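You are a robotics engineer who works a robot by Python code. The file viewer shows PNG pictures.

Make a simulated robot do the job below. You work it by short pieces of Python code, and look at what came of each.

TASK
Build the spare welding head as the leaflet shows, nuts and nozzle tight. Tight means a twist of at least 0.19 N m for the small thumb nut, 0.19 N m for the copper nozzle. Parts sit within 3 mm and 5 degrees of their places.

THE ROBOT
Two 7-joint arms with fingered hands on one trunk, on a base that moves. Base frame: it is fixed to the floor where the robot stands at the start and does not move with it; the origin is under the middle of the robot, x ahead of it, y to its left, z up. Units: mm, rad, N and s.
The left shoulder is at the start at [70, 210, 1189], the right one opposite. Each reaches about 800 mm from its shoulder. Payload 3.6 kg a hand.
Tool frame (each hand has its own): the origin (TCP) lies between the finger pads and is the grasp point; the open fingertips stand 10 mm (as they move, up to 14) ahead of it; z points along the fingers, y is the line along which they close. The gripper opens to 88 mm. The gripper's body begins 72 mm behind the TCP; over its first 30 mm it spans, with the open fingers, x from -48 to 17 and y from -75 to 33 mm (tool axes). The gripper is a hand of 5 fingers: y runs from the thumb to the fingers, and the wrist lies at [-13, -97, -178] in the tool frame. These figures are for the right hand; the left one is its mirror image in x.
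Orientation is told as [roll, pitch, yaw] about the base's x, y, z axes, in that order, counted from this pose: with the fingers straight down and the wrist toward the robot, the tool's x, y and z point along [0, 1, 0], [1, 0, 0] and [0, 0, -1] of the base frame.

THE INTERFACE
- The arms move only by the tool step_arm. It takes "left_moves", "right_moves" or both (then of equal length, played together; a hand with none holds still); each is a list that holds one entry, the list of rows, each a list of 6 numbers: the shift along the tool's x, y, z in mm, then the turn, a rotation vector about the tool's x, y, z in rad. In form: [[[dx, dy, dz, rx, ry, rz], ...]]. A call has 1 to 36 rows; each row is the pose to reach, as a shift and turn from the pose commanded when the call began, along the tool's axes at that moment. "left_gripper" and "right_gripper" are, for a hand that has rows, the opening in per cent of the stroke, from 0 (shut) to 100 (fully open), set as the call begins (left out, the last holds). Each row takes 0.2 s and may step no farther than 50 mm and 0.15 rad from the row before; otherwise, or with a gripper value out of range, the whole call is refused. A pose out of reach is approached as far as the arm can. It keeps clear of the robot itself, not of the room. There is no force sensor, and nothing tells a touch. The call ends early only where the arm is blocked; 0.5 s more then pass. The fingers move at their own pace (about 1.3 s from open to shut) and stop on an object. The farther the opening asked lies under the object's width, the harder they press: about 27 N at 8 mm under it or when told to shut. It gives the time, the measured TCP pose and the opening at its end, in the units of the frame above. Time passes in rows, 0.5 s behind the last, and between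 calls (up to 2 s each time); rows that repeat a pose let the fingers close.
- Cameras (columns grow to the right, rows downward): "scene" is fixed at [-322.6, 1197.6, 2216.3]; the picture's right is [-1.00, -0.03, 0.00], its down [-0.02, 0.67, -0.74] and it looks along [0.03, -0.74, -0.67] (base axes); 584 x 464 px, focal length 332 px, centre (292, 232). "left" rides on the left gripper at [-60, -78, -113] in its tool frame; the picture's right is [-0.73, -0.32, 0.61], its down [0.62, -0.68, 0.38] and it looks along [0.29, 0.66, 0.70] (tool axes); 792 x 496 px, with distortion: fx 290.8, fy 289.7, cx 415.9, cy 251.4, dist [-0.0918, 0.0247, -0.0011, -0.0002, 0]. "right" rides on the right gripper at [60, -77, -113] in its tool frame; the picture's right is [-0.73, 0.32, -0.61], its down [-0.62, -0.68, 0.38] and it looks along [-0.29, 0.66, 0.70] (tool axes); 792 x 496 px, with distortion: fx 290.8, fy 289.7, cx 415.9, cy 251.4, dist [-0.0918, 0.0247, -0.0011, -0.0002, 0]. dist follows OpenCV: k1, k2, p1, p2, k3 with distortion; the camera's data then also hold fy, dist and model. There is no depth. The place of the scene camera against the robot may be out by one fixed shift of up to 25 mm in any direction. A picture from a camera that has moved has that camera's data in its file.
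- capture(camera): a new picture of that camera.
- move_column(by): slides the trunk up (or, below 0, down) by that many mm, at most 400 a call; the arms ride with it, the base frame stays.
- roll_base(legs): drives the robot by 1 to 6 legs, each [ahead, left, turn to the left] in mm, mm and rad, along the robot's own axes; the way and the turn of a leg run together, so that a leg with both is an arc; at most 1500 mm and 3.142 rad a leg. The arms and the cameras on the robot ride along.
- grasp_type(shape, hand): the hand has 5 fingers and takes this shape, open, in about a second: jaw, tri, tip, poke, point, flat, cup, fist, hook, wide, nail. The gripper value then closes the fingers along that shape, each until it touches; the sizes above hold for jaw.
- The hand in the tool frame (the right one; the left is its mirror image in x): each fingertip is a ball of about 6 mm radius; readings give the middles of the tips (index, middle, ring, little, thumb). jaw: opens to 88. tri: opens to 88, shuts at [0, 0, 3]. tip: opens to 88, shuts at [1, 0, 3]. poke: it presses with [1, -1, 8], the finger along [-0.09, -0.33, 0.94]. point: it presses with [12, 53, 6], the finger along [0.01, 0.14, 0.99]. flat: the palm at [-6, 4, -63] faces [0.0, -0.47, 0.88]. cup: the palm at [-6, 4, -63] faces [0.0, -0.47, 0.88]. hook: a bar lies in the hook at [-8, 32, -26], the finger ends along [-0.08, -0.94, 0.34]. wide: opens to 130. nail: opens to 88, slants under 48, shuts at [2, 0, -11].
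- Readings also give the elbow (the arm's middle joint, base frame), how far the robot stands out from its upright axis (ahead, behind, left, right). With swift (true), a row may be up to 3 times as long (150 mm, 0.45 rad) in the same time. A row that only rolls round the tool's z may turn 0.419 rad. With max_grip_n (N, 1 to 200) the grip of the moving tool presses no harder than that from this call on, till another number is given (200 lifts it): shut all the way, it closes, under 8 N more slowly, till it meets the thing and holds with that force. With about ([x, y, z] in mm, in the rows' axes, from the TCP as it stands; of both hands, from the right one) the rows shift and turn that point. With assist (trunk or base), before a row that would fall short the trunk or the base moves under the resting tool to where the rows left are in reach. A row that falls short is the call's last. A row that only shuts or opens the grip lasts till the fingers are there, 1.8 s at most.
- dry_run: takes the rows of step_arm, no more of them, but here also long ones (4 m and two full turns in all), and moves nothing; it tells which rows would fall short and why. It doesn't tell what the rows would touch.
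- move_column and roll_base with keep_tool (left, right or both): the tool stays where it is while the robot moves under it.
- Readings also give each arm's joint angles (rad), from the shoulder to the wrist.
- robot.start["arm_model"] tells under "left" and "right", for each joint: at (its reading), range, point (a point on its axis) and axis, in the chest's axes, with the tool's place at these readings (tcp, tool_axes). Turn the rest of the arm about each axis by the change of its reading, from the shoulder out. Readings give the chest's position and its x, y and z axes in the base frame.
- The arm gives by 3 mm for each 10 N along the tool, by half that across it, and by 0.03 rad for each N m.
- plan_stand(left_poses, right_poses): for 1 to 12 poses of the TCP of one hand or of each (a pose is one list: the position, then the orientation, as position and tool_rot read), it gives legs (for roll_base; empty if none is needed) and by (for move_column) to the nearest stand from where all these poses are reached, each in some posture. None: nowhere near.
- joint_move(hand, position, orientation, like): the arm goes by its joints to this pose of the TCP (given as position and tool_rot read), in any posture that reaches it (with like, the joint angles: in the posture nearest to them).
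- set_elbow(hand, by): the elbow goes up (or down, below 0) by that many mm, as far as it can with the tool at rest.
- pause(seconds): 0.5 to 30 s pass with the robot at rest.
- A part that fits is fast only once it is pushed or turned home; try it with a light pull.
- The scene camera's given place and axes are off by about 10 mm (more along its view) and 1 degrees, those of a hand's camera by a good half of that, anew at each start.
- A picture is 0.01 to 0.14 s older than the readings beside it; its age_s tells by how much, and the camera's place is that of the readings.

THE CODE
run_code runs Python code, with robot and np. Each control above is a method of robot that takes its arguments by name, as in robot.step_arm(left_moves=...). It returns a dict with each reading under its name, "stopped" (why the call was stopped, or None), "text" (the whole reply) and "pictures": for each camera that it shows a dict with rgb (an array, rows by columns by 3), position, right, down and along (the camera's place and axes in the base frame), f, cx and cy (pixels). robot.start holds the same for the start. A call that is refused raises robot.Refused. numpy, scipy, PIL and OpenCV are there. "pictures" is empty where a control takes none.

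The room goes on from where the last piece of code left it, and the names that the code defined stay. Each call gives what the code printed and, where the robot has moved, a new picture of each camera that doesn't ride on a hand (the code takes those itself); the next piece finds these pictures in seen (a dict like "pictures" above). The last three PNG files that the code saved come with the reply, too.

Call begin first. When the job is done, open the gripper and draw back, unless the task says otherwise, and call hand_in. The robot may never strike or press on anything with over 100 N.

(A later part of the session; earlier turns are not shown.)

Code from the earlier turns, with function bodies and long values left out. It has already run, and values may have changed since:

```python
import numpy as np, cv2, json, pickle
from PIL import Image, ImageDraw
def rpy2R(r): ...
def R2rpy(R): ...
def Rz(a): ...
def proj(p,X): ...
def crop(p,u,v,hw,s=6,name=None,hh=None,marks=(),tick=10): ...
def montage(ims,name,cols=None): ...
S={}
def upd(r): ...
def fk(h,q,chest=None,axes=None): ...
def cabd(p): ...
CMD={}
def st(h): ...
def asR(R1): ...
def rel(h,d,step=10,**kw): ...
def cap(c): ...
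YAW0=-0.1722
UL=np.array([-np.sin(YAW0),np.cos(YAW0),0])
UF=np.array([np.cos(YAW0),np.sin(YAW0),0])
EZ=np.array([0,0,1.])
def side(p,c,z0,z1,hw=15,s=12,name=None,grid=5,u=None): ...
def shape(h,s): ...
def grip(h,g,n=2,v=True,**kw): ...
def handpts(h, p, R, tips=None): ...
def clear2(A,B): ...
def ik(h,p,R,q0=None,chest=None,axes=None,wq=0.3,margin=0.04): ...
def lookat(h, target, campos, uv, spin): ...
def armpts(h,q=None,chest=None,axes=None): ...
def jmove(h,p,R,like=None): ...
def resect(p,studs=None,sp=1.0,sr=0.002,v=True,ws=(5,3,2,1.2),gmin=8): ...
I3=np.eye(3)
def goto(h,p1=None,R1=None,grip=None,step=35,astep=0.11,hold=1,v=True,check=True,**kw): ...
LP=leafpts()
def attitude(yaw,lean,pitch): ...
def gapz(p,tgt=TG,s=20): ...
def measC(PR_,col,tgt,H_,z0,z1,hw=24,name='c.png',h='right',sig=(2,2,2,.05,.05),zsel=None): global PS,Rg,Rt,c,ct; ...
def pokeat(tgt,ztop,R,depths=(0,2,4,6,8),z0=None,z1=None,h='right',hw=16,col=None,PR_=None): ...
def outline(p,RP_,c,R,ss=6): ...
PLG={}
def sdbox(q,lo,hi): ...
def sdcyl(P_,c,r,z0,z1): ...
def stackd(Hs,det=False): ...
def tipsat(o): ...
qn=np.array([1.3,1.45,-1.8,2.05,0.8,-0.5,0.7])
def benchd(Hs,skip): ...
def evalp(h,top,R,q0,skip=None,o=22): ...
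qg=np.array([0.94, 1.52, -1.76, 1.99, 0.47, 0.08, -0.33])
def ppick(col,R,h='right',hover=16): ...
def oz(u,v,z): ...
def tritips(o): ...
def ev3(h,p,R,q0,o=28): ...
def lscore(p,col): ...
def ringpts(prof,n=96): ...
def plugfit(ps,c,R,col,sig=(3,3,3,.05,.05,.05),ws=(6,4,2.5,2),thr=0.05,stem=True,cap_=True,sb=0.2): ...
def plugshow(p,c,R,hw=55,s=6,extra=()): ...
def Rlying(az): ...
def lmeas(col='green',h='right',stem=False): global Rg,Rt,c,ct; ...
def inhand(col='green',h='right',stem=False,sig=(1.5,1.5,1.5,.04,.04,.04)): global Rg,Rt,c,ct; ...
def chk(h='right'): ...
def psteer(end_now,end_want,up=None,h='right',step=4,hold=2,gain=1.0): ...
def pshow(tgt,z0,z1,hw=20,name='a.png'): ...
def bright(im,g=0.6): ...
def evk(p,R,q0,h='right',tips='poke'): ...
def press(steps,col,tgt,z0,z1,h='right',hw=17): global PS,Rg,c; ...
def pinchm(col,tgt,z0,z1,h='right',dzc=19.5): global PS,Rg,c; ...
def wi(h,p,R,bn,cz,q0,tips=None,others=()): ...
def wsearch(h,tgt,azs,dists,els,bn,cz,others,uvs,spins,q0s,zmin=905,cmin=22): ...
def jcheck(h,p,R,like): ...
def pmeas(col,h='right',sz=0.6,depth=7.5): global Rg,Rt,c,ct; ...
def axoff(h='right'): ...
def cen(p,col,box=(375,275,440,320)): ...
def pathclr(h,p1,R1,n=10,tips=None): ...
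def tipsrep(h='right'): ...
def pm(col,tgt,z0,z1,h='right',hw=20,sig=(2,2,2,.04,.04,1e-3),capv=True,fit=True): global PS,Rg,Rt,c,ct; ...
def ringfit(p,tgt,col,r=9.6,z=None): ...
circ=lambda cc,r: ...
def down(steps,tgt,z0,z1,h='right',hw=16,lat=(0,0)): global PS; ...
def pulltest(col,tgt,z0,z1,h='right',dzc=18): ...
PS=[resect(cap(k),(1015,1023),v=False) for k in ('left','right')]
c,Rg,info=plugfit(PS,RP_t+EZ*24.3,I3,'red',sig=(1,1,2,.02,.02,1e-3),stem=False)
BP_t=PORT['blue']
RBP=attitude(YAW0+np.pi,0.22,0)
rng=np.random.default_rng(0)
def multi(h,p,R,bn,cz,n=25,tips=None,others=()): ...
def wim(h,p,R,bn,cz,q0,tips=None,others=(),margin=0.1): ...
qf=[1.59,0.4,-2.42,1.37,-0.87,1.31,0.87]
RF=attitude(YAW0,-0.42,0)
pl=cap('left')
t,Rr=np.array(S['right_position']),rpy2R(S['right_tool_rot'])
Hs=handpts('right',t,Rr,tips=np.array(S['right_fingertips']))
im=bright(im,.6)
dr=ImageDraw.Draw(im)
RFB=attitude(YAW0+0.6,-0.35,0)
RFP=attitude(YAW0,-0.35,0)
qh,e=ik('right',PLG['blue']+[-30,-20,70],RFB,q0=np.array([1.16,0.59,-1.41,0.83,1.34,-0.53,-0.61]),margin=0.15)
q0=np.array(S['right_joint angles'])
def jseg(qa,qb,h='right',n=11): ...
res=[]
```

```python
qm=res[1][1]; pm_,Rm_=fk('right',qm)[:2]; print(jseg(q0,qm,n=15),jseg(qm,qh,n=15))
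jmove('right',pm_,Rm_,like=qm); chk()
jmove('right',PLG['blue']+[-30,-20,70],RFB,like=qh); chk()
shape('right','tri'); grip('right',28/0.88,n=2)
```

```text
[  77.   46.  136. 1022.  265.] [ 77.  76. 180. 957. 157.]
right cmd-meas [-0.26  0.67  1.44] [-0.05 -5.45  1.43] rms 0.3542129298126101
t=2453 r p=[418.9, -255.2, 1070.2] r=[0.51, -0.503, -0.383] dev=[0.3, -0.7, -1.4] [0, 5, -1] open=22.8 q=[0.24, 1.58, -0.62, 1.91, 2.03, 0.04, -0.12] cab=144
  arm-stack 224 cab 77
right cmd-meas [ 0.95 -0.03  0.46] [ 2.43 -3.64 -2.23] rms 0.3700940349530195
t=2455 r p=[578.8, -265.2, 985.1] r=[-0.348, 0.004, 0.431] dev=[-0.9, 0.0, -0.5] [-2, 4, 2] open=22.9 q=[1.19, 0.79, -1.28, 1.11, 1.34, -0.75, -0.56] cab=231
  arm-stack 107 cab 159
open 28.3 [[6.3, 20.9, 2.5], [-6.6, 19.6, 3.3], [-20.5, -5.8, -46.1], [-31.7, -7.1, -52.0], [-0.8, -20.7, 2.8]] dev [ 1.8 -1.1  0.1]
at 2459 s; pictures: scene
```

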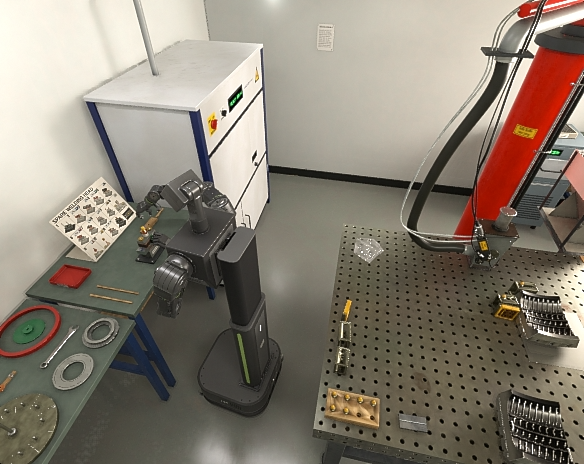

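```python
bn=tuple(S['robot x, y, heading']); cz=S['chest position'][2]; print(bn,cz)
d,HR_,AR_=wim('right',BP_t+EZ*31,RFP,bn,cz,[1.78,0.33,-2.18,1.78,0.89,-1.26,1.44],tritips(10)); print(d)
ql=np.array(S['left_joint angles'])
WB=wsearch('left',BP_t+EZ*5,(-1.2,-1.5,-1.75,-2.0,-2.25),(130,160,190,220),(0.08,0.22),bn,cz,(HR_,AR_),((700,130),(720,250),(700,380),(620,100)),np.arange(-0.8,1.7,0.4),(ql,np.array([0.9,0.0,-1.9,1.1,2.0,0.6,-0.3])),zmin=915,cmin=25)
qq=qh.copy(); ROUTE=[]
for loc,yw in (((605,-245,990),0.6),((595,-190,1045),0.5),((590,-110,1055),0.3),((580,-20,1050),0.1),((535,10,1030),0),((517,1,1012),0)):
    R=attitude(YAW0+yw,-0.35,0); d,H,A=wim('right',np.array(loc,float),R,bn,cz,qq,tritips(10)); qq=np.array(d['q']); print(loc,d); ROUTE.append((np.array(loc,float),R,H,A))
```

```text
(24.9, 250.4, -0.303) 1273.9
{'e': 0.0, 'q': [1.78, 0.38, -2.17, 1.82, 0.87, -1.22, 1.46], 'H': 0, 'A': 72, 'cab': 257, 'leaf': 250}
0 -1.2 d 130 c 60 (0.08, (700, 130), np.float64(0.40000000000000013)) [610.  74. 949.] [-0.37 -0.79 -0.36] {'e': 0.0, 'q': [0.62, 0.43, -1.14, 1.52, 2.32, 0.58, -1.25], 'st': 91, 'cab': 633, 'z': 927, 'oth': 60}
1 -1.2 d 130 c 59 (0.08, (720, 250), np.float64(0.8)) [ 607.   59. 1003.] [-0.47 -1.16 -0.38] {'e': 0.0, 'q': [0.74, 0.44, -1.34, 1.42, 1.65, 0.73, -0.62], 'st': 79, 'cab': 631, 'z': 917, 'oth': 59}
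2 -1.2 d 130 c 51 (0.08, (700, 130), np.float64(0.8)) [612.  71. 997.] [ 0.16 -1.03 -0.82] {'e': 0.0, 'q': [0.68, 0.46, -1.22, 1.56, 2.03, 0.65, -1.32], 'st': 91, 'cab': 628, 'z': 947, 'oth': 43}
3 -1.5 d 130 c 72 (0.08, (700, 130), np.float64(0.40000000000000013)) [630.  42. 949.] [-0.37 -0.79 -0.66] {'e': 0.0, 'q': [0.8, 0.4, -1.24, 1.25, 1.75, 0.2, -0.56], 'st': 86, 'cab': 636, 'z': 927, 'oth': 72}
4 -1.5 d 130 c 57 (0.22, (720, 250), np.float64(0.40000000000000013)) [625.  34. 963.] [-0.68 -0.76 -0.44] {'e': 0.0, 'q': [0.88, 0.41, -1.39, 1.24, 1.64, 0.32, -0.13], 'st': 73, 'cab': 633, 'z': 933, 'oth': 57}
5 -1.5 d 130 c 56 (0.08, (720, 250), np.float64(0.8)) [ 623.   29. 1003.] [-0.47 -1.16 -0.68] {'e': 0.0, 'q': [0.87, 0.37, -1.38, 1.13, 1.06, 0.61, 0.13], 'st': 75, 'cab': 632, 'z': 917, 'oth': 56}
6 -1.75 d 130 c 70 (0.22, (700, 130), np.float64(0.40000000000000013)) [640.  15. 955.] [-0.24 -0.7  -1.  ] {'e': 0.0, 'q': [0.83, 0.25, -1.0, 1.01, 2.06, -0.31, -1.13], 'st': 85, 'cab': 622, 'z': 937, 'oth': 70}
7 -1.75 d 130 c 66 (0.22, (720, 250), np.float64(0.40000000000000013)) [633.   6. 963.] [-0.68 -0.76 -0.69] {'e': 0.0, 'q': [0.73, 0.14, -0.76, 0.88, 2.37, -0.47, -1.36], 'st': 71, 'cab': 623, 'z': 933, 'oth': 74}
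8 -1.75 d 130 c 65 (0.08, (700, 130), np.float64(0.40000000000000013)) [639.  12. 949.] [-0.37 -0.79 -0.91] {'e': 0.0, 'q': [0.74, 0.16, -0.8, 0.89, 2.3, -0.44, -1.48], 'st': 83, 'cab': 626, 'z': 927, 'oth': 74}
9 -2.0 d 130 c 69 (0.22, (700, 130), np.float64(0.40000000000000013)) [642. -16. 955.] [-0.24 -0.7  -1.25] {'e': 0.0, 'q': [1.06, -0.07, -0.92, 0.26, 2.38, -0.83, -1.65], 'st': 84, 'cab': 601, 'z': 937, 'oth': 69}
10 -2.0 d 130 c 52 (0.22, (620, 100), np.float64(0.40000000000000013)) [633. -22. 958.] [ 0.04 -0.64 -1.56] {'e': 0.0, 'q': [1.08, -0.07, -0.9, 0.3, 2.2, -0.88, -1.74], 'st': 76, 'cab': 589, 'z': 942, 'oth': 52}
11 -2.0 d 130 c 49 (0.22, (700, 130), np.float64(0.8)) [ 638.  -26. 1002.] [ 0.25 -0.9  -1.69] {'e': 0.0, 'q': [0.97, 0.01, -0.79, 0.53, 2.38, -0.84, -1.98], 'st': 87, 'cab': 597, 'z': 976, 'oth': 49}
(605, -245, 990) {'e': 0.0, 'q': [1.27, 0.71, -1.38, 1.02, 1.37, -0.72, -0.53], 'H': 58, 'A': 97, 'cab': 179, 'leaf': 141}
(595, -190, 1045) {'e': 0.0, 'q': [1.34, 0.76, -1.39, 1.35, 1.09, -0.9, -0.06], 'H': 56, 'A': 90, 'cab': 166, 'leaf': 183}
(590, -110, 1055) {'e': 0.0, 'q': [1.36, 0.65, -1.41, 1.53, 0.82, -1.15, 0.44], 'H': 41, 'A': 64, 'cab': 191, 'leaf': 202}
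(580, -20, 1050) {'e': 0.0, 'q': [1.55, 0.45, -1.71, 1.59, 0.82, -1.31, 0.95], 'H': 38, 'A': 87, 'cab': 243, 'leaf': 220}
(535, 10, 1030) {'e': 0.0, 'q': [1.74, 0.37, -2.01, 1.75, 0.92, -1.31, 1.34], 'H': 27, 'A': 100, 'cab': 263, 'leaf': 252}
(517, 1, 1012) {'e': 0.0, 'q': [1.72, 0.41, -2.04, 1.82, 0.86, -1.31, 1.39], 'H': 10, 'A': 87, 'cab': 251, 'leaf': 257}
at 2459 s; pictures: none, as the robot has not moved
```

```python
for k in (3,6,8):
    o=WB[k]; d,Hl,Al=wim('left',o[6],o[7],bn,cz,o[8]['q']); print(k,[round(min(clear2(a,b) for a in (r[2],r[3]) for b in (Hl,Al))) for r in ROUTE],d)
WBL=WB[6][6],WB[6][7]
for loc,R in ((np.array([470,130,1050.]),rpy2R([-0.35,-1.0,-0.1])),(np.array([590,110,1000.]),rpy2R([-0.3,-0.75,-0.5])),(WBL[0]+[0,30,15],WBL[1]),WBL):
    pc=pathclr('left',loc,R); print(pc); assert pc[0]>35 and pc[2]>915
    goto('left',loc,R,step=30,hold=0)
goto('left',None,None,hold=1,v=False)
pl=resect(cap('left'),(1015,1023),v=True); print(ringfit(pl,BP_t,'blue'))
montage([Image.fromarray(pl['rgb']),side(pl,BP_t,955,1000,hw=24,s=11)],'a.png')
```

```text
3 [236, 201, 137, 71, 60, 71] {'e': 0.0, 'q': [0.8, 0.4, -1.24, 1.25, 1.75, 0.2, -0.56], 'H': 86, 'A': 122, 'cab': 636, 'leaf': 146}
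6 [200, 166, 105, 48, 53, 66] {'e': 0.0, 'q': [0.83, 0.25, -1.0, 1.01, 2.06, -0.31, -1.13], 'H': 85, 'A': 118, 'cab': 622, 'leaf': 128}
8 [205, 172, 112, 57, 60, 71] {'e': 0.0, 'q': [0.74, 0.16, -0.8, 0.89, 2.3, -0.44, -1.48], 'H': 83, 'A': 117, 'cab': 626, 'leaf': 123}
[ 93.5 187.3 965.2]
t=2461 l p=[471.4, 130.8, 1050.2] r=[-0.345, -1.001, -0.107] dev=[1.4, 0.8, 0.2] [3, -1, -3] open=37.0 q=[0.18, 0.41, -1.01, 2.19, 2.03, 1.07, -1.71]
[123.9 307.8 979.8]
t=2463 l p=[590.2, 109.1, 1000.7] r=[-0.29, -0.752, -0.507] dev=[0.2, -0.9, 0.7] [5, -5, 0] open=37.0 q=[0.58, 0.6, -1.01, 1.82, 2.77, 0.57, -1.73]
[103.2 251.5 952.3]
t=2465 l p=[639.1, 45.0, 971.3] r=[-0.231, -0.696, -1.011] dev=[-0.6, -0.2, 1.0] [2, -5, -5] open=37.0 q=[0.99, 0.44, -1.33, 1.17, 2.72, -0.17, -1.49]
[ 85.3 223.8 937.3]
t=2466 l p=[640.7, 14.7, 955.1] r=[-0.231, -0.695, -1.011] dev=[1.0, -0.5, -0.2] [3, -4, -5] open=37.0 q=[0.94, 0.3, -1.23, 1.02, 2.54, -0.22, -1.41]
 resect left [1.04 0.03 0.38] [-2.77 -3.17 -1.6 ] {'n': 94, 'inl': 50, 'med': 0.35, 'bias': 0.34}
(array([-0.34, -1.89,  0.43]), 70)
at 2467 s; pictures: scene, a.png
```

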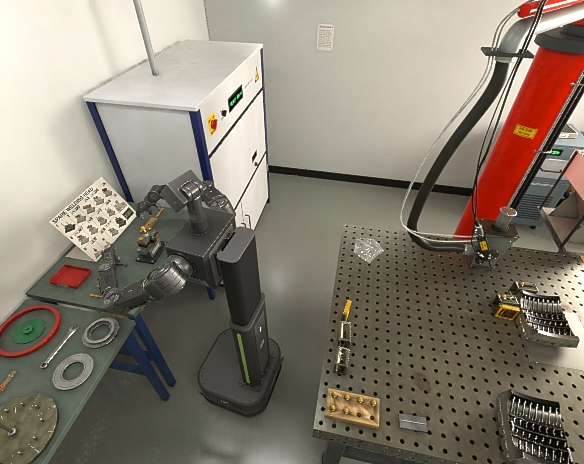

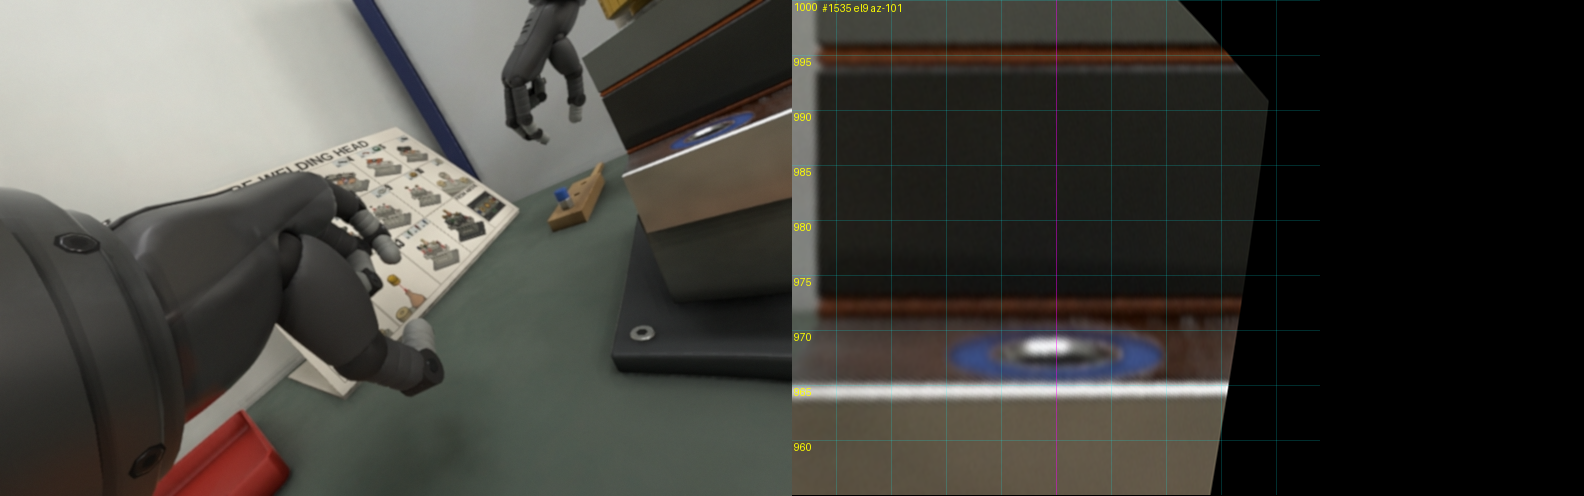

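```python
az,el,dd=-1.75,0.12,155; cpos=BP_t+EZ*8+dd*np.array([-np.cos(az)*np.cos(el),-np.sin(az)*np.cos(el),np.sin(el)])
pL,RL_=lookat('left',BP_t+EZ*8,cpos,(665,170),0.4); d,Hl,Al=wim('left',pL,RL_,bn,cz,S['left_joint angles']); print(pL,R2rpy(RL_),d,[round(min(clear2(a,b) for a in (r[2],r[3]) for b in (Hl,Al))) for r in ROUTE],pathclr('left',pL,RL_))
goto('left',pL,RL_,step=20,hold=1); WBL=(pL,RL_)
PC=np.array([0.0,-0.8,2.8]); c=np.array([607.5,-245.0,916.])
goto('right',c-EZ*7.5-RFB@PC+EZ*30,RFB,step=15,hold=2); chk(); print(stackd(handpts('right',c-EZ*4,RFB,tips=tritips(26)),True))
p,e=pmeas('blue',sz=1.0)
pl=resect(cap('left'),(1015,1023),v=True)
montage([Image.fromarray(pl['rgb']),plugshow(p,c,Rg,hw=55,s=4.5)],'a.png')
```

```text
[634.29  25.83 970.07] [-0.31 -0.86 -1.05] {'e': 0.0, 'q': [0.82, 0.26, -0.98, 0.93, 2.63, -0.5, -1.68], 'H': 90, 'A': 137, 'cab': 644, 'leaf': 140} [215, 177, 111, 46, 51, 68] [ 85.3 223.8 937.3]
t=2468 l p=[635.4, 25.1, 971.2] r=[-0.311, -0.853, -1.058] dev=[1.1, -0.7, 1.1] [5, 0, -2] open=37.0 q=[0.79, 0.25, -0.89, 0.95, 2.46, -0.52, -1.59]
t=2469 r p=[609.1, -244.4, 941.1] r=[-0.349, 0.0, 0.432] dev=[1.3, -0.6, -0.0] [1, 0, 4] open=28.9 q=[1.17, 0.64, -1.32, 0.92, 1.36, -0.66, -0.61] cab=267
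  arm-stack 72 cab 195
(np.float64(18.9), 'red', 34)
c [ 608.17 -247.26  916.6 ] e: across 1.9 along -0.43 z -28.66 {'n': [74], 'inl': 74, 'med': 0.13, 'bias': 0.15}
 resect left [0.45 1.83 0.18] [-2.62  6.04  1.23] {'n': 193, 'inl': 88, 'med': 0.61, 'bias': 0.31}
at 2469 s; pictures: scene, a.png
```

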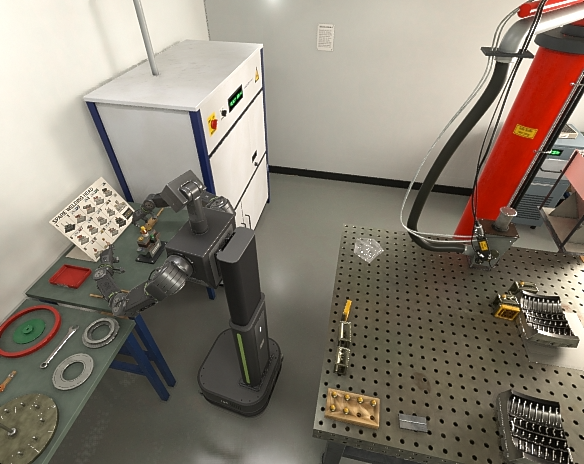

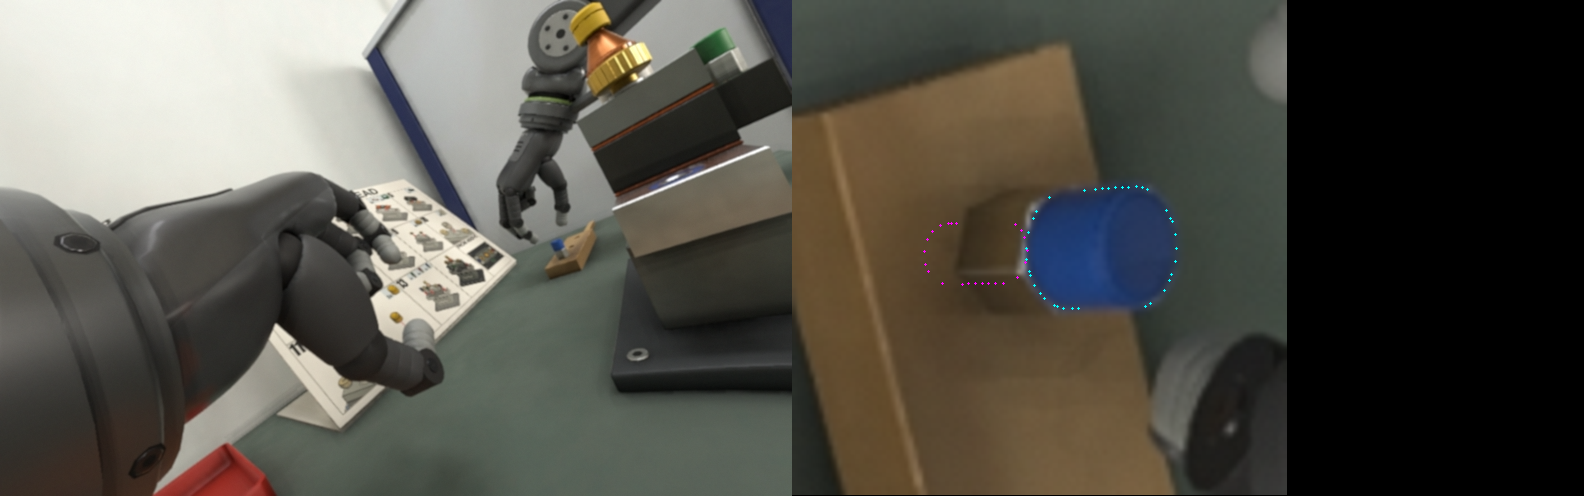

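```python
ZT=916.2
rel('right',e+EZ*13,step=8,hold=2,v=False); p,e=pmeas('blue',sz=1.0)
if np.linalg.norm(e[:2])>0.8: rel('right',np.r_[e[:2],-2],step=3,hold=1,v=False); p,e=pmeas('blue',sz=1.0)
rel('right',e*[0.7,0.7,1],step=4,hold=2,v=False); p,e=pmeas('blue',sz=1.0)
if np.linalg.norm(e)>0.9: rel('right',e*0.8,step=3,hold=2,v=False); p,e=pmeas('blue',sz=1.0)
p,e2=pmeas('blue',sz=6.0); print(st('right')); pl=cap('left')
montage([side(pl,c,885,945,hw=35,s=9),plugshow(p,c,Rg,hw=55,s=5.5)],'a.png')
```

```text
c [ 608.17 -246.06  916.62] e: across -0.6 along 0.66 z -11.91 {'n': [75], 'inl': 75, 'med': 0.12, 'bias': 0.07}
c [ 609.36 -247.5   917.27] e: across 0.7 along 1.0 z -10.89 {'n': [75], 'inl': 75, 'med': 0.12, 'bias': 0.15}
c [ 608.87 -247.81  917.04] e: across 1.01 along -0.32 z 0.18 {'n': [74], 'inl': 72, 'med': 0.19, 'bias': 0.07}
c [ 609.88 -247.03  917.3 ] e: across 0.25 along 1.32 z -0.04 {'n': [79], 'inl': 76, 'med': 0.19, 'bias': 0.09}
c [ 608.6  -246.4   918.35] e: across -0.85 along 0.42 z 1.01 {'n': [80], 'inl': 76, 'med': 0.22, 'bias': -0.05}
t=2474 r p=[609.9, -247.6, 912.8] r=[-0.352, 0.003, 0.429] dev=[0.4, -1.7, 0.1] [-3, 2, 1] open=28.9 q=[1.13, 0.59, -1.3, 0.82, 1.4, -0.61, -0.7] cab=278
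at 2474 s; pictures: scene, a.png
```

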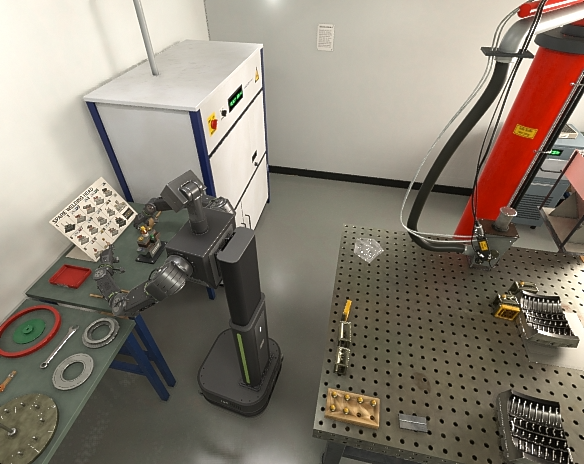

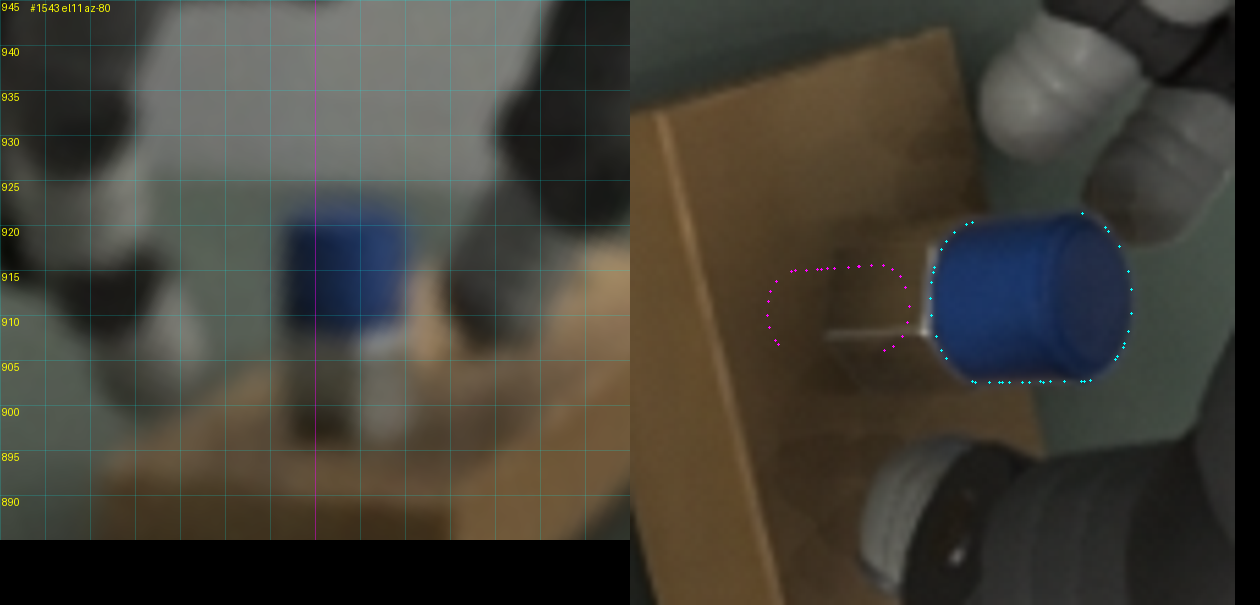

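```python
side_=np.cross(RFB[:,1],EZ); rel('right',-1.3*side_+EZ*1.5,step=2,hold=2,v=False)
grip('right',3/0.88,n=6,max_grip_n=2.5); bx=(370,275,440,325); p=cap('right'); ims=[crop(p,398,303,42,s=7)]; print(cen(p,'blue',bx))
rel('right',EZ*5,step=2,hold=1,v=False); p=cap('right'); ims.append(crop(p,398,303,42,s=7)); print(cen(p,'blue',bx),tipsrep())
upd(robot.pause(seconds=2)); p=cap('right'); print(cen(p,'blue',bx),tipsrep())
ims.append(crop(p,398,303,42,s=7)); montage(ims,'a.png',cols=3)
```

```text
open 10.0 [[7.9, 11.5, 2.9], [-7.3, 9.5, 3.3], [-21.0, -5.8, -49.9], [-31.1, -5.9, -55.5], [0.5, -12.0, 1.8]] dev [ 0.   0.1 -0.7]
[407.67 299.9  663.03]
[407.28 299.58 671.4 ] (10.0, [[7.9, 11.5, 2.9], [-7.3, 9.5, 3.3], [0.5, -12.0, 1.8]])
[407.89 299.99 696.75] (10.8, [[7.0, 11.0, 3.5], [-7.3, 9.5, 3.3], [0.5, -12.0, 1.8]])
at 2480 s; pictures: scene, a.png
```

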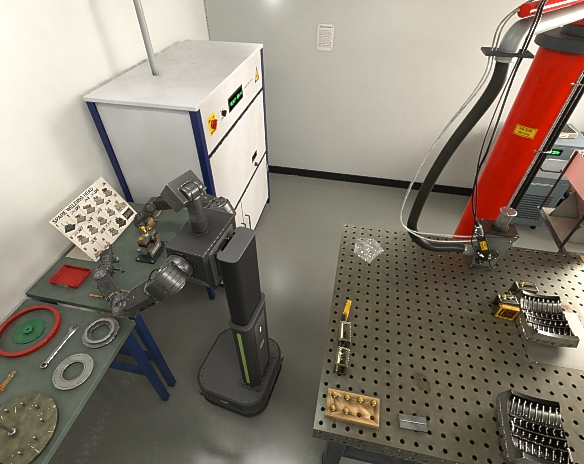

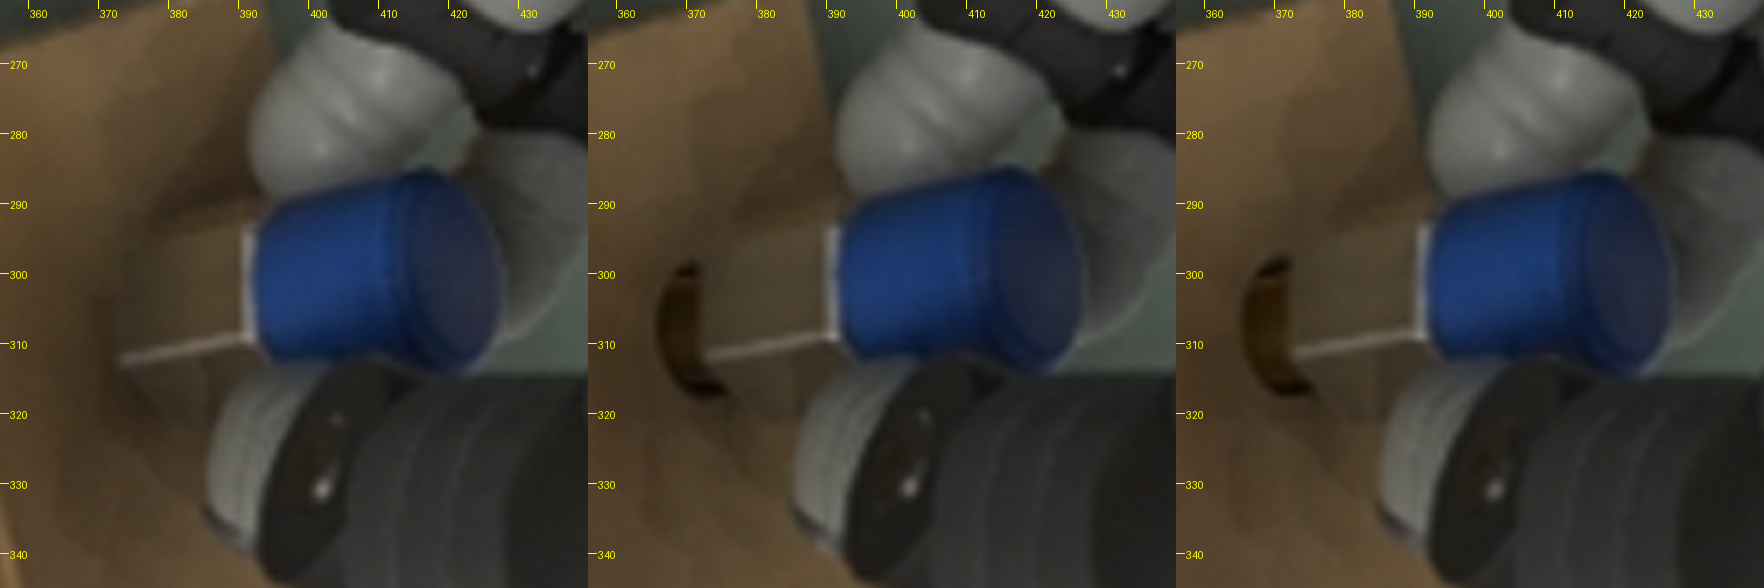

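```python
rel('right',EZ*14,step=3.5,hold=0,v=False); p=cap('right'); ims=[crop(p,398,303,42,s=7)]; print(cen(p,'blue',bx),tipsrep())
rel('right',EZ*12,step=6,hold=1,v=False); ct=np.array([-2.2,0.5,-4.5]); Rt=RFB.T@I3
p=inhand('blue',stem=True,sig=(2,2,2,.1,.1,1e-3)); print(cen(p,'blue',bx),tipsrep(),Rg[:,2]); ims.append(plugshow(p,c,Rg,hw=42,s=7)); montage(ims,'a.png')
```

```text
[407.59 299.79 698.34] (10.8, [[7.0, 11.0, 3.5], [-7.3, 9.5, 3.3], [0.5, -12.0, 1.8]])
ct [-2.58  2.61 -3.72] [-0.28  0.06 -0.96] {'n': [61, 14], 'inl': 74, 'med': 0.14, 'bias': -0.12} open 10.8
[407.58 299.78 703.97] (10.8, [[7.0, 11.0, 3.5], [-7.3, 9.5, 3.3], [0.5, -12.0, 1.8]]) [0.03 0.08 1.  ]
at 2482 s; pictures: scene, a.png
```

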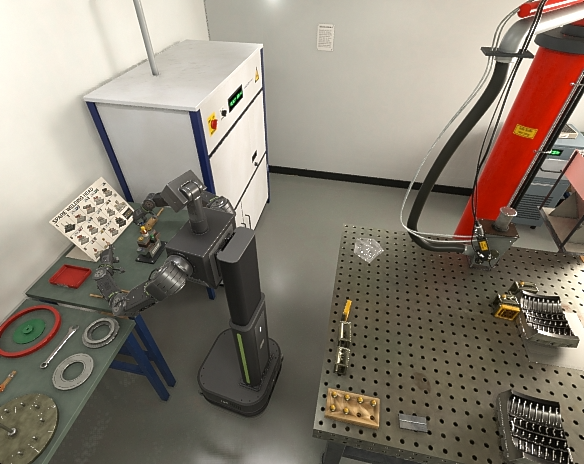

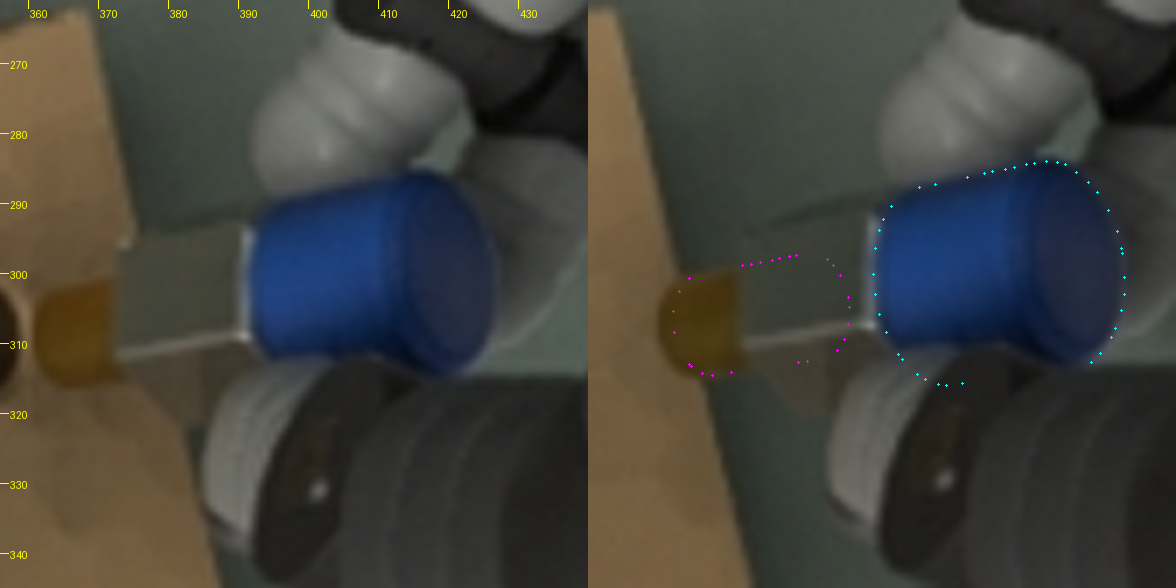

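```python
for loc,R,_,_ in ROUTE[:5]:
    goto('right',loc,R,step=30,astep=0.08,hold=0); chk()
goto('right',BP_t+UL*9+EZ*46,RFP,step=12,hold=2)
pm('blue',BP_t,960,1035,hw=30,sig=(2,2,2,.08,.08,1e-3)); print(cen(PS[1],'blue',(385,275,440,325)),ringfit(PS[1],BP_t,'blue'),ringfit(PS[0],BP_t,'blue'))
Image.fromarray(PS[0]['rgb']).save('b.png')
```

```text
t=2483 r p=[604.9, -243.6, 990.5] r=[-0.352, 0.001, 0.429] dev=[-0.1, 1.4, 0.5] [-2, 0, 1] open=10.8 q=[1.25, 0.72, -1.34, 1.06, 1.33, -0.74, -0.52] cab=248
  arm-stack 96 cab 177
t=2484 r p=[594.8, -189.0, 1044.8] r=[-0.353, 0.001, 0.324] dev=[-0.2, 1.0, -0.2] [-3, 0, -4] open=10.8 q=[1.34, 0.77, -1.36, 1.37, 1.07, -0.92, -0.04] cab=234
  arm-stack 88 cab 165
t=2486 r p=[591.6, -109.6, 1053.9] r=[-0.35, 0.001, 0.129] dev=[1.6, 0.4, -1.1] [0, 1, 1] open=10.8 q=[1.37, 0.66, -1.4, 1.55, 0.82, -1.16, 0.44] cab=256
  arm-stack 65 cab 191
t=2488 r p=[580.3, -18.7, 1049.7] r=[-0.354, 0.001, -0.072] dev=[0.3, 1.3, -0.3] [-4, 1, 0] open=10.8 q=[1.48, 0.45, -1.61, 1.6, 0.77, -1.37, 0.91] cab=310
  arm-stack 91 cab 244
t=2489 r p=[535.4, 7.7, 1028.1] r=[-0.352, -0.001, -0.171] dev=[0.4, -2.3, -1.9] [-2, -1, 1] open=10.8 q=[1.61, 0.42, -1.85, 1.76, 0.82, -1.42, 1.25] cab=321
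  arm-stack 100 cab 253
t=2490 r p=[517.7, -0.5, 1012.3] r=[-0.35, 0.001, -0.168] dev=[0.8, -0.0, -0.8] [0, 1, 4] open=10.8 q=[1.66, 0.44, -1.96, 1.83, 0.82, -1.37, 1.34] cab=310
top [ 3.6   9.58 51.46] end [-0.27  8.13 16.4 ] up [0.11 0.04] ct [-1.41  1.71 -5.54] [-0.28  0.1  -0.95] {'n': [72, 39, 68, 26], 'inl': 164, 'med': 0.3, 'bias': -0.41}
tool [ 1.82  9.32 45.76] dev [ 0.8 -0.  -0.8] (10.8, [[7.0, 11.0, 3.5], [-7.3, 9.5, 3.3], [0.5, -12.0, 1.8]])
[408.55 299.39 743.54] (array([ 0.14, -0.69,  0.01]), 67) (array([-0.4 , -1.82,  0.09]), 33)
at 2490 s; pictures: scene, a.png, b.png
```

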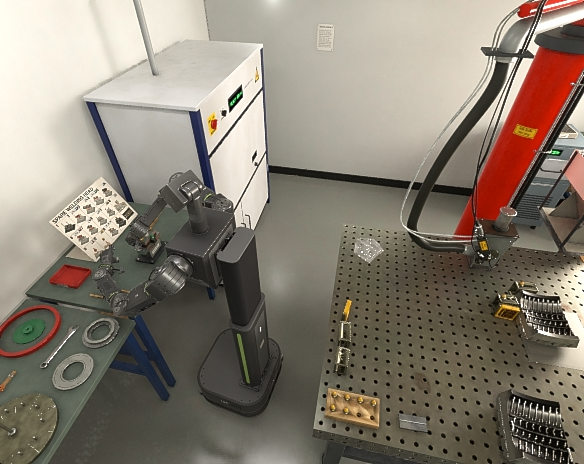

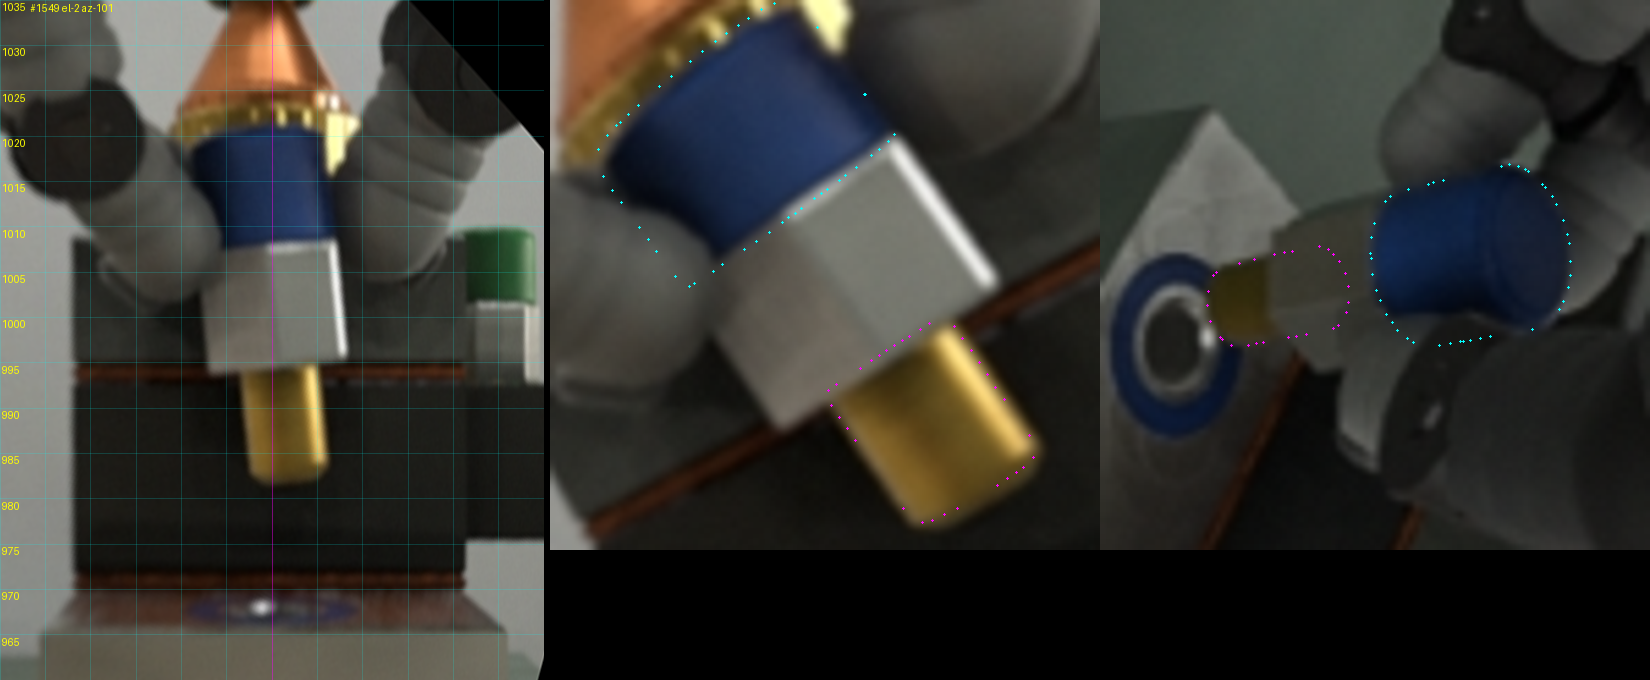

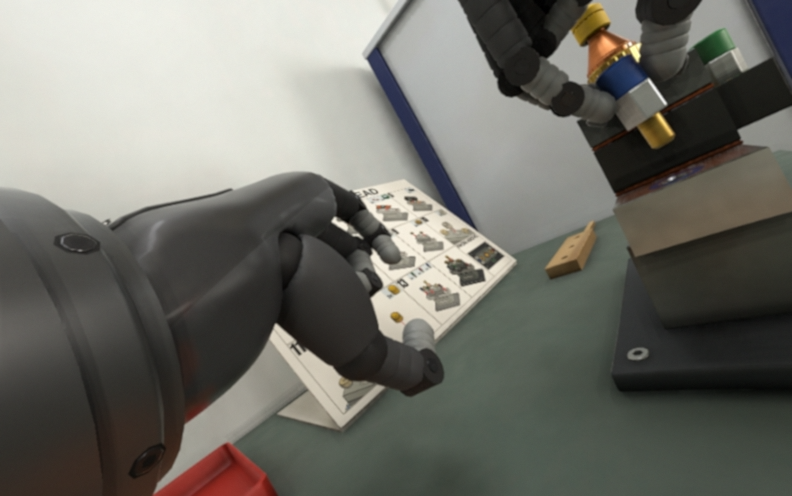

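```python
BT=BP_t+[-0.05,-0.6,0]
up=0.1*UF+0.025*UL
psteer(c-35.3*Rg[:,2]-EZ*0.6,BT+EZ*6.5+UL*0.6,up=up,step=5); print(st('right')); chk()
pm('blue',BT,960,1015,hw=22,sig=(1.5,1.5,1.5,.03,.03,1e-3)); print(ringfit(PS[1],BT,'blue'))
bright(Image.fromarray(PS[0]['rgb']).crop((430,0,792,220)).resize((1448,880),Image.BICUBIC),.6).save('b.png')
```

```text
t=2491 r p=[515.0, -6.7, 1001.5] r=[-0.327, -0.098, -0.173] dev=[0.9, 2.1, -2.3] [-2, 2, 0] open=10.8 q=[1.74, 0.44, -2.13, 1.9, 0.72, -1.29, 1.54] cab=313
  arm-stack 80 cab 244
top [ 0.76  2.19 41.29] end [-0.03  0.41  6.04] up [0.02 0.05] ct [-1.46  1.77 -5.16] [-0.27  0.11 -0.96] {'n': [54, 43, 66, 23], 'inl': 155, 'med': 0.31, 'bias': -0.1}
tool [-0.49  2.14 35.78] dev [ 0.9  2.1 -2.3] (10.8, [[7.0, 11.0, 3.5], [-7.3, 9.5, 3.3], [0.5, -12.0, 1.8]])
(array([ 0.11, -0.06, -0.  ]), 69)
at 2491 s; pictures: scene, a.png, b.png
```

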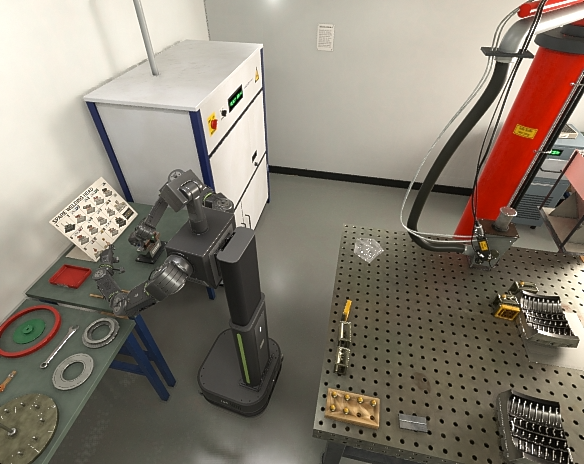

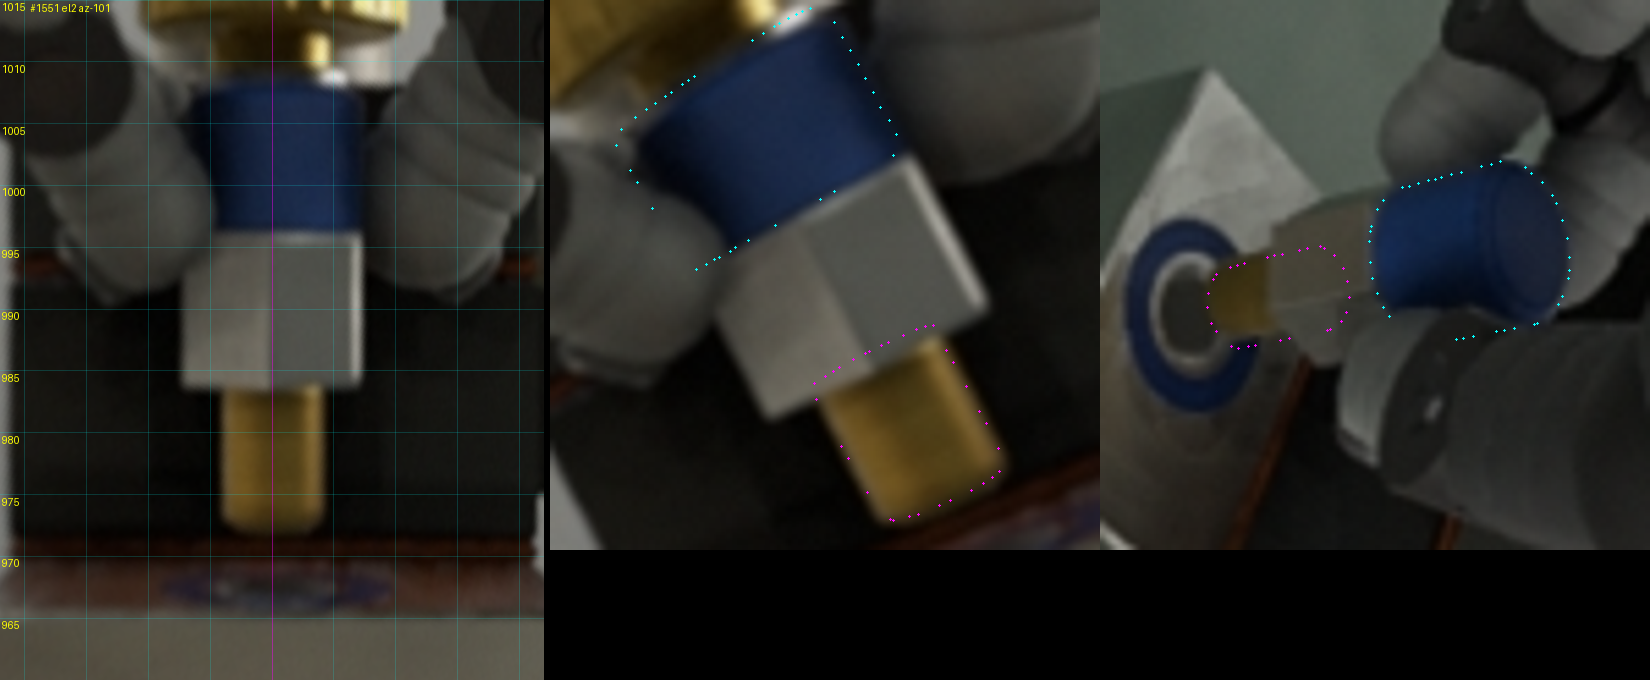

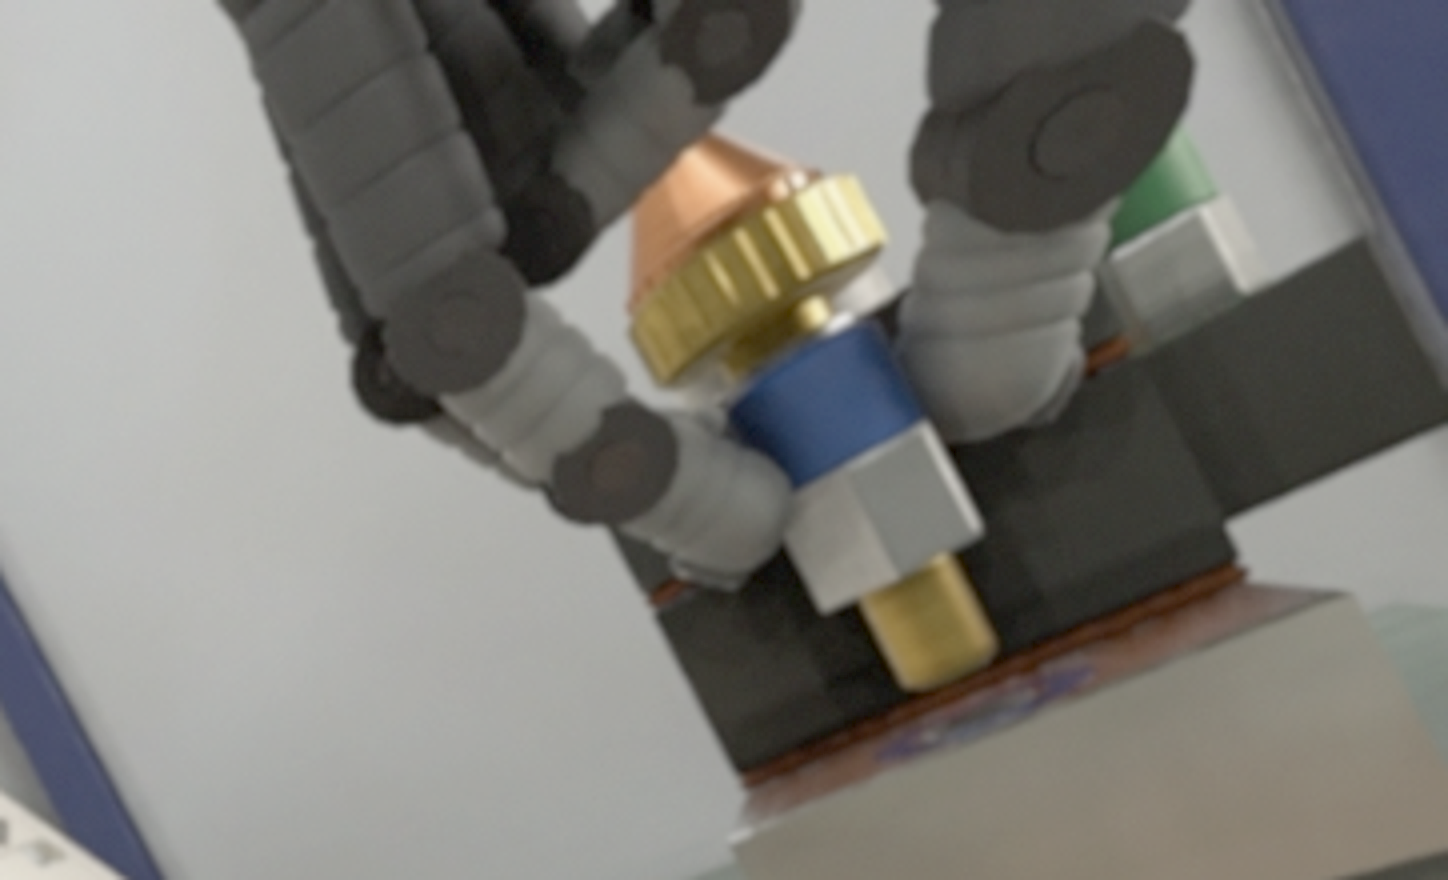

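```python
rel('right',np.array([-0.1,-0.3,-3.4]),step=2,hold=2,v=False)
pm('blue',BT,960,1005,hw=18,sig=(1,1,1,.02,.02,1e-3)); print(ringfit(PS[1],BT,'blue'))
```

```text
top [ 1.46  1.19 37.95] end [ 0.33 -0.06  2.69] up [0.03 0.04] ct [-1.72  2.09 -4.79] [-0.28  0.12 -0.95] {'n': [61, 42, 62, 23], 'inl': 156, 'med': 0.32, 'bias': -0.15}
tool [-0.08  1.56 32.68] dev [ 0.5 -0.4 -0.8] (10.8, [[7.0, 11.0, 3.5], [-7.3, 9.5, 3.3], [0.5, -12.0, 1.8]])
(array([ 0.12, -0.05,  0.  ]), 59)
at 2492 s; pictures: scene, a.png
```

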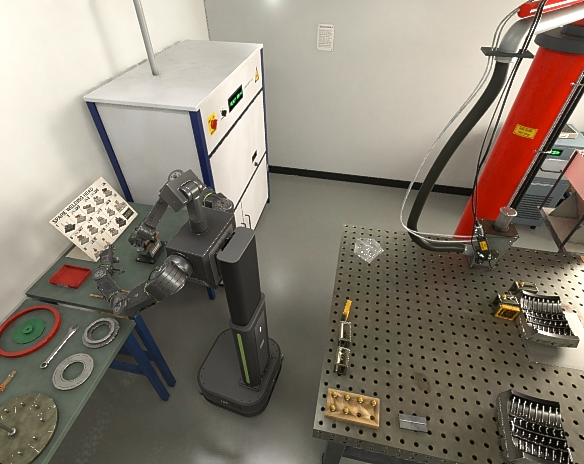

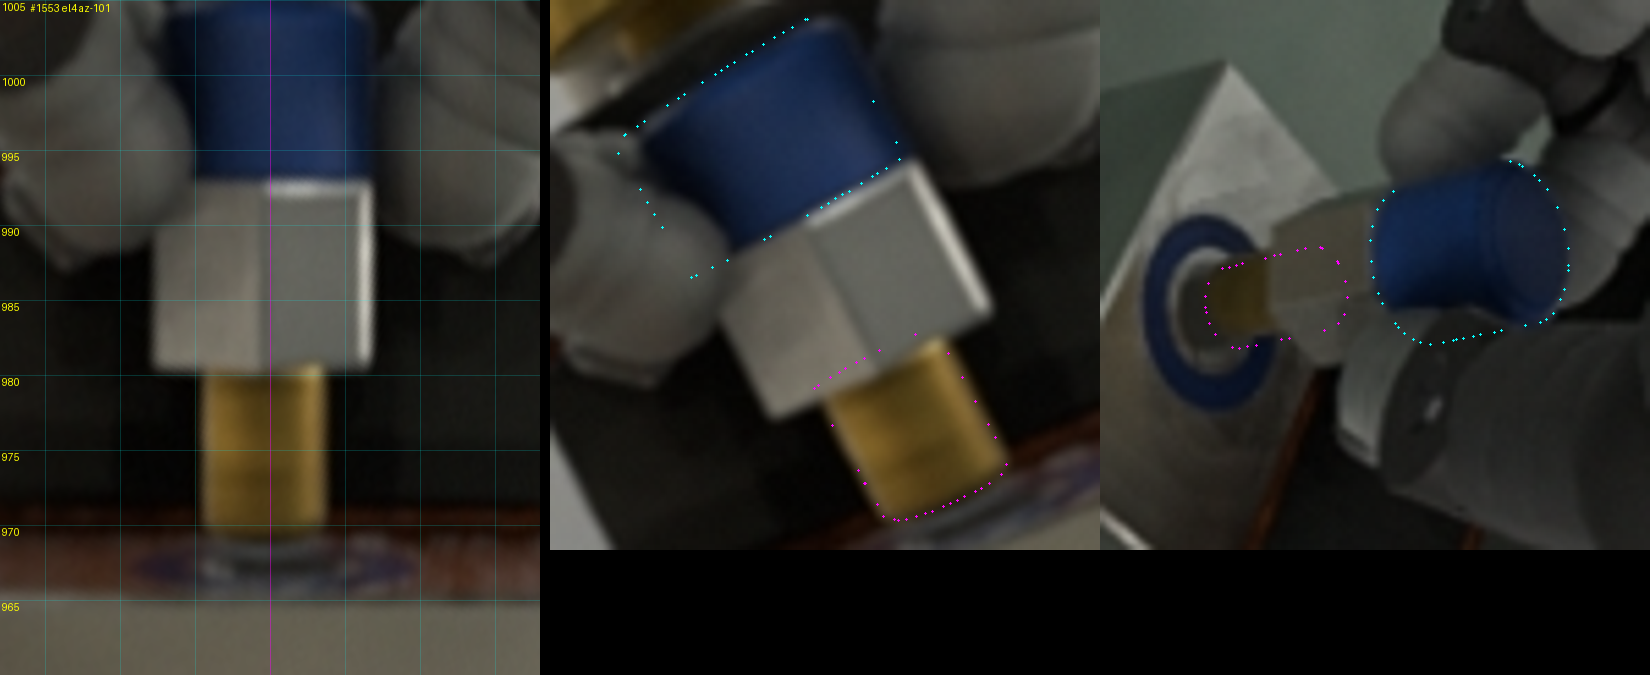

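```python
down([1.3,1.4,1.4],BT,960,1000,lat=tuple(-0.5*UF[:2]))
```

```text
1.3 tool [-0.9  1.8 31.5] dev [ 2.6  1.  -0.3] (10.8, [[7.0, 11.0, 3.5], [-7.3, 9.5, 3.3], [0.5, -12.0, 1.8]])
1.4 tool [-0.6  1.1 30.6] dev [ 1.4  0.  -1.1] (10.8, [[7.0, 11.0, 3.5], [-7.3, 9.5, 3.3], [0.5, -12.0, 1.8]])
1.4 tool [-0.5  1.7 28.8] dev [ 1.4  0.4 -1.3] (10.1, [[6.9, 9.5, 2.4], [-7.3, 9.5, 3.3], [0.2, -10.0, 1.2]])
at 2494 s; pictures: scene, a.png
```

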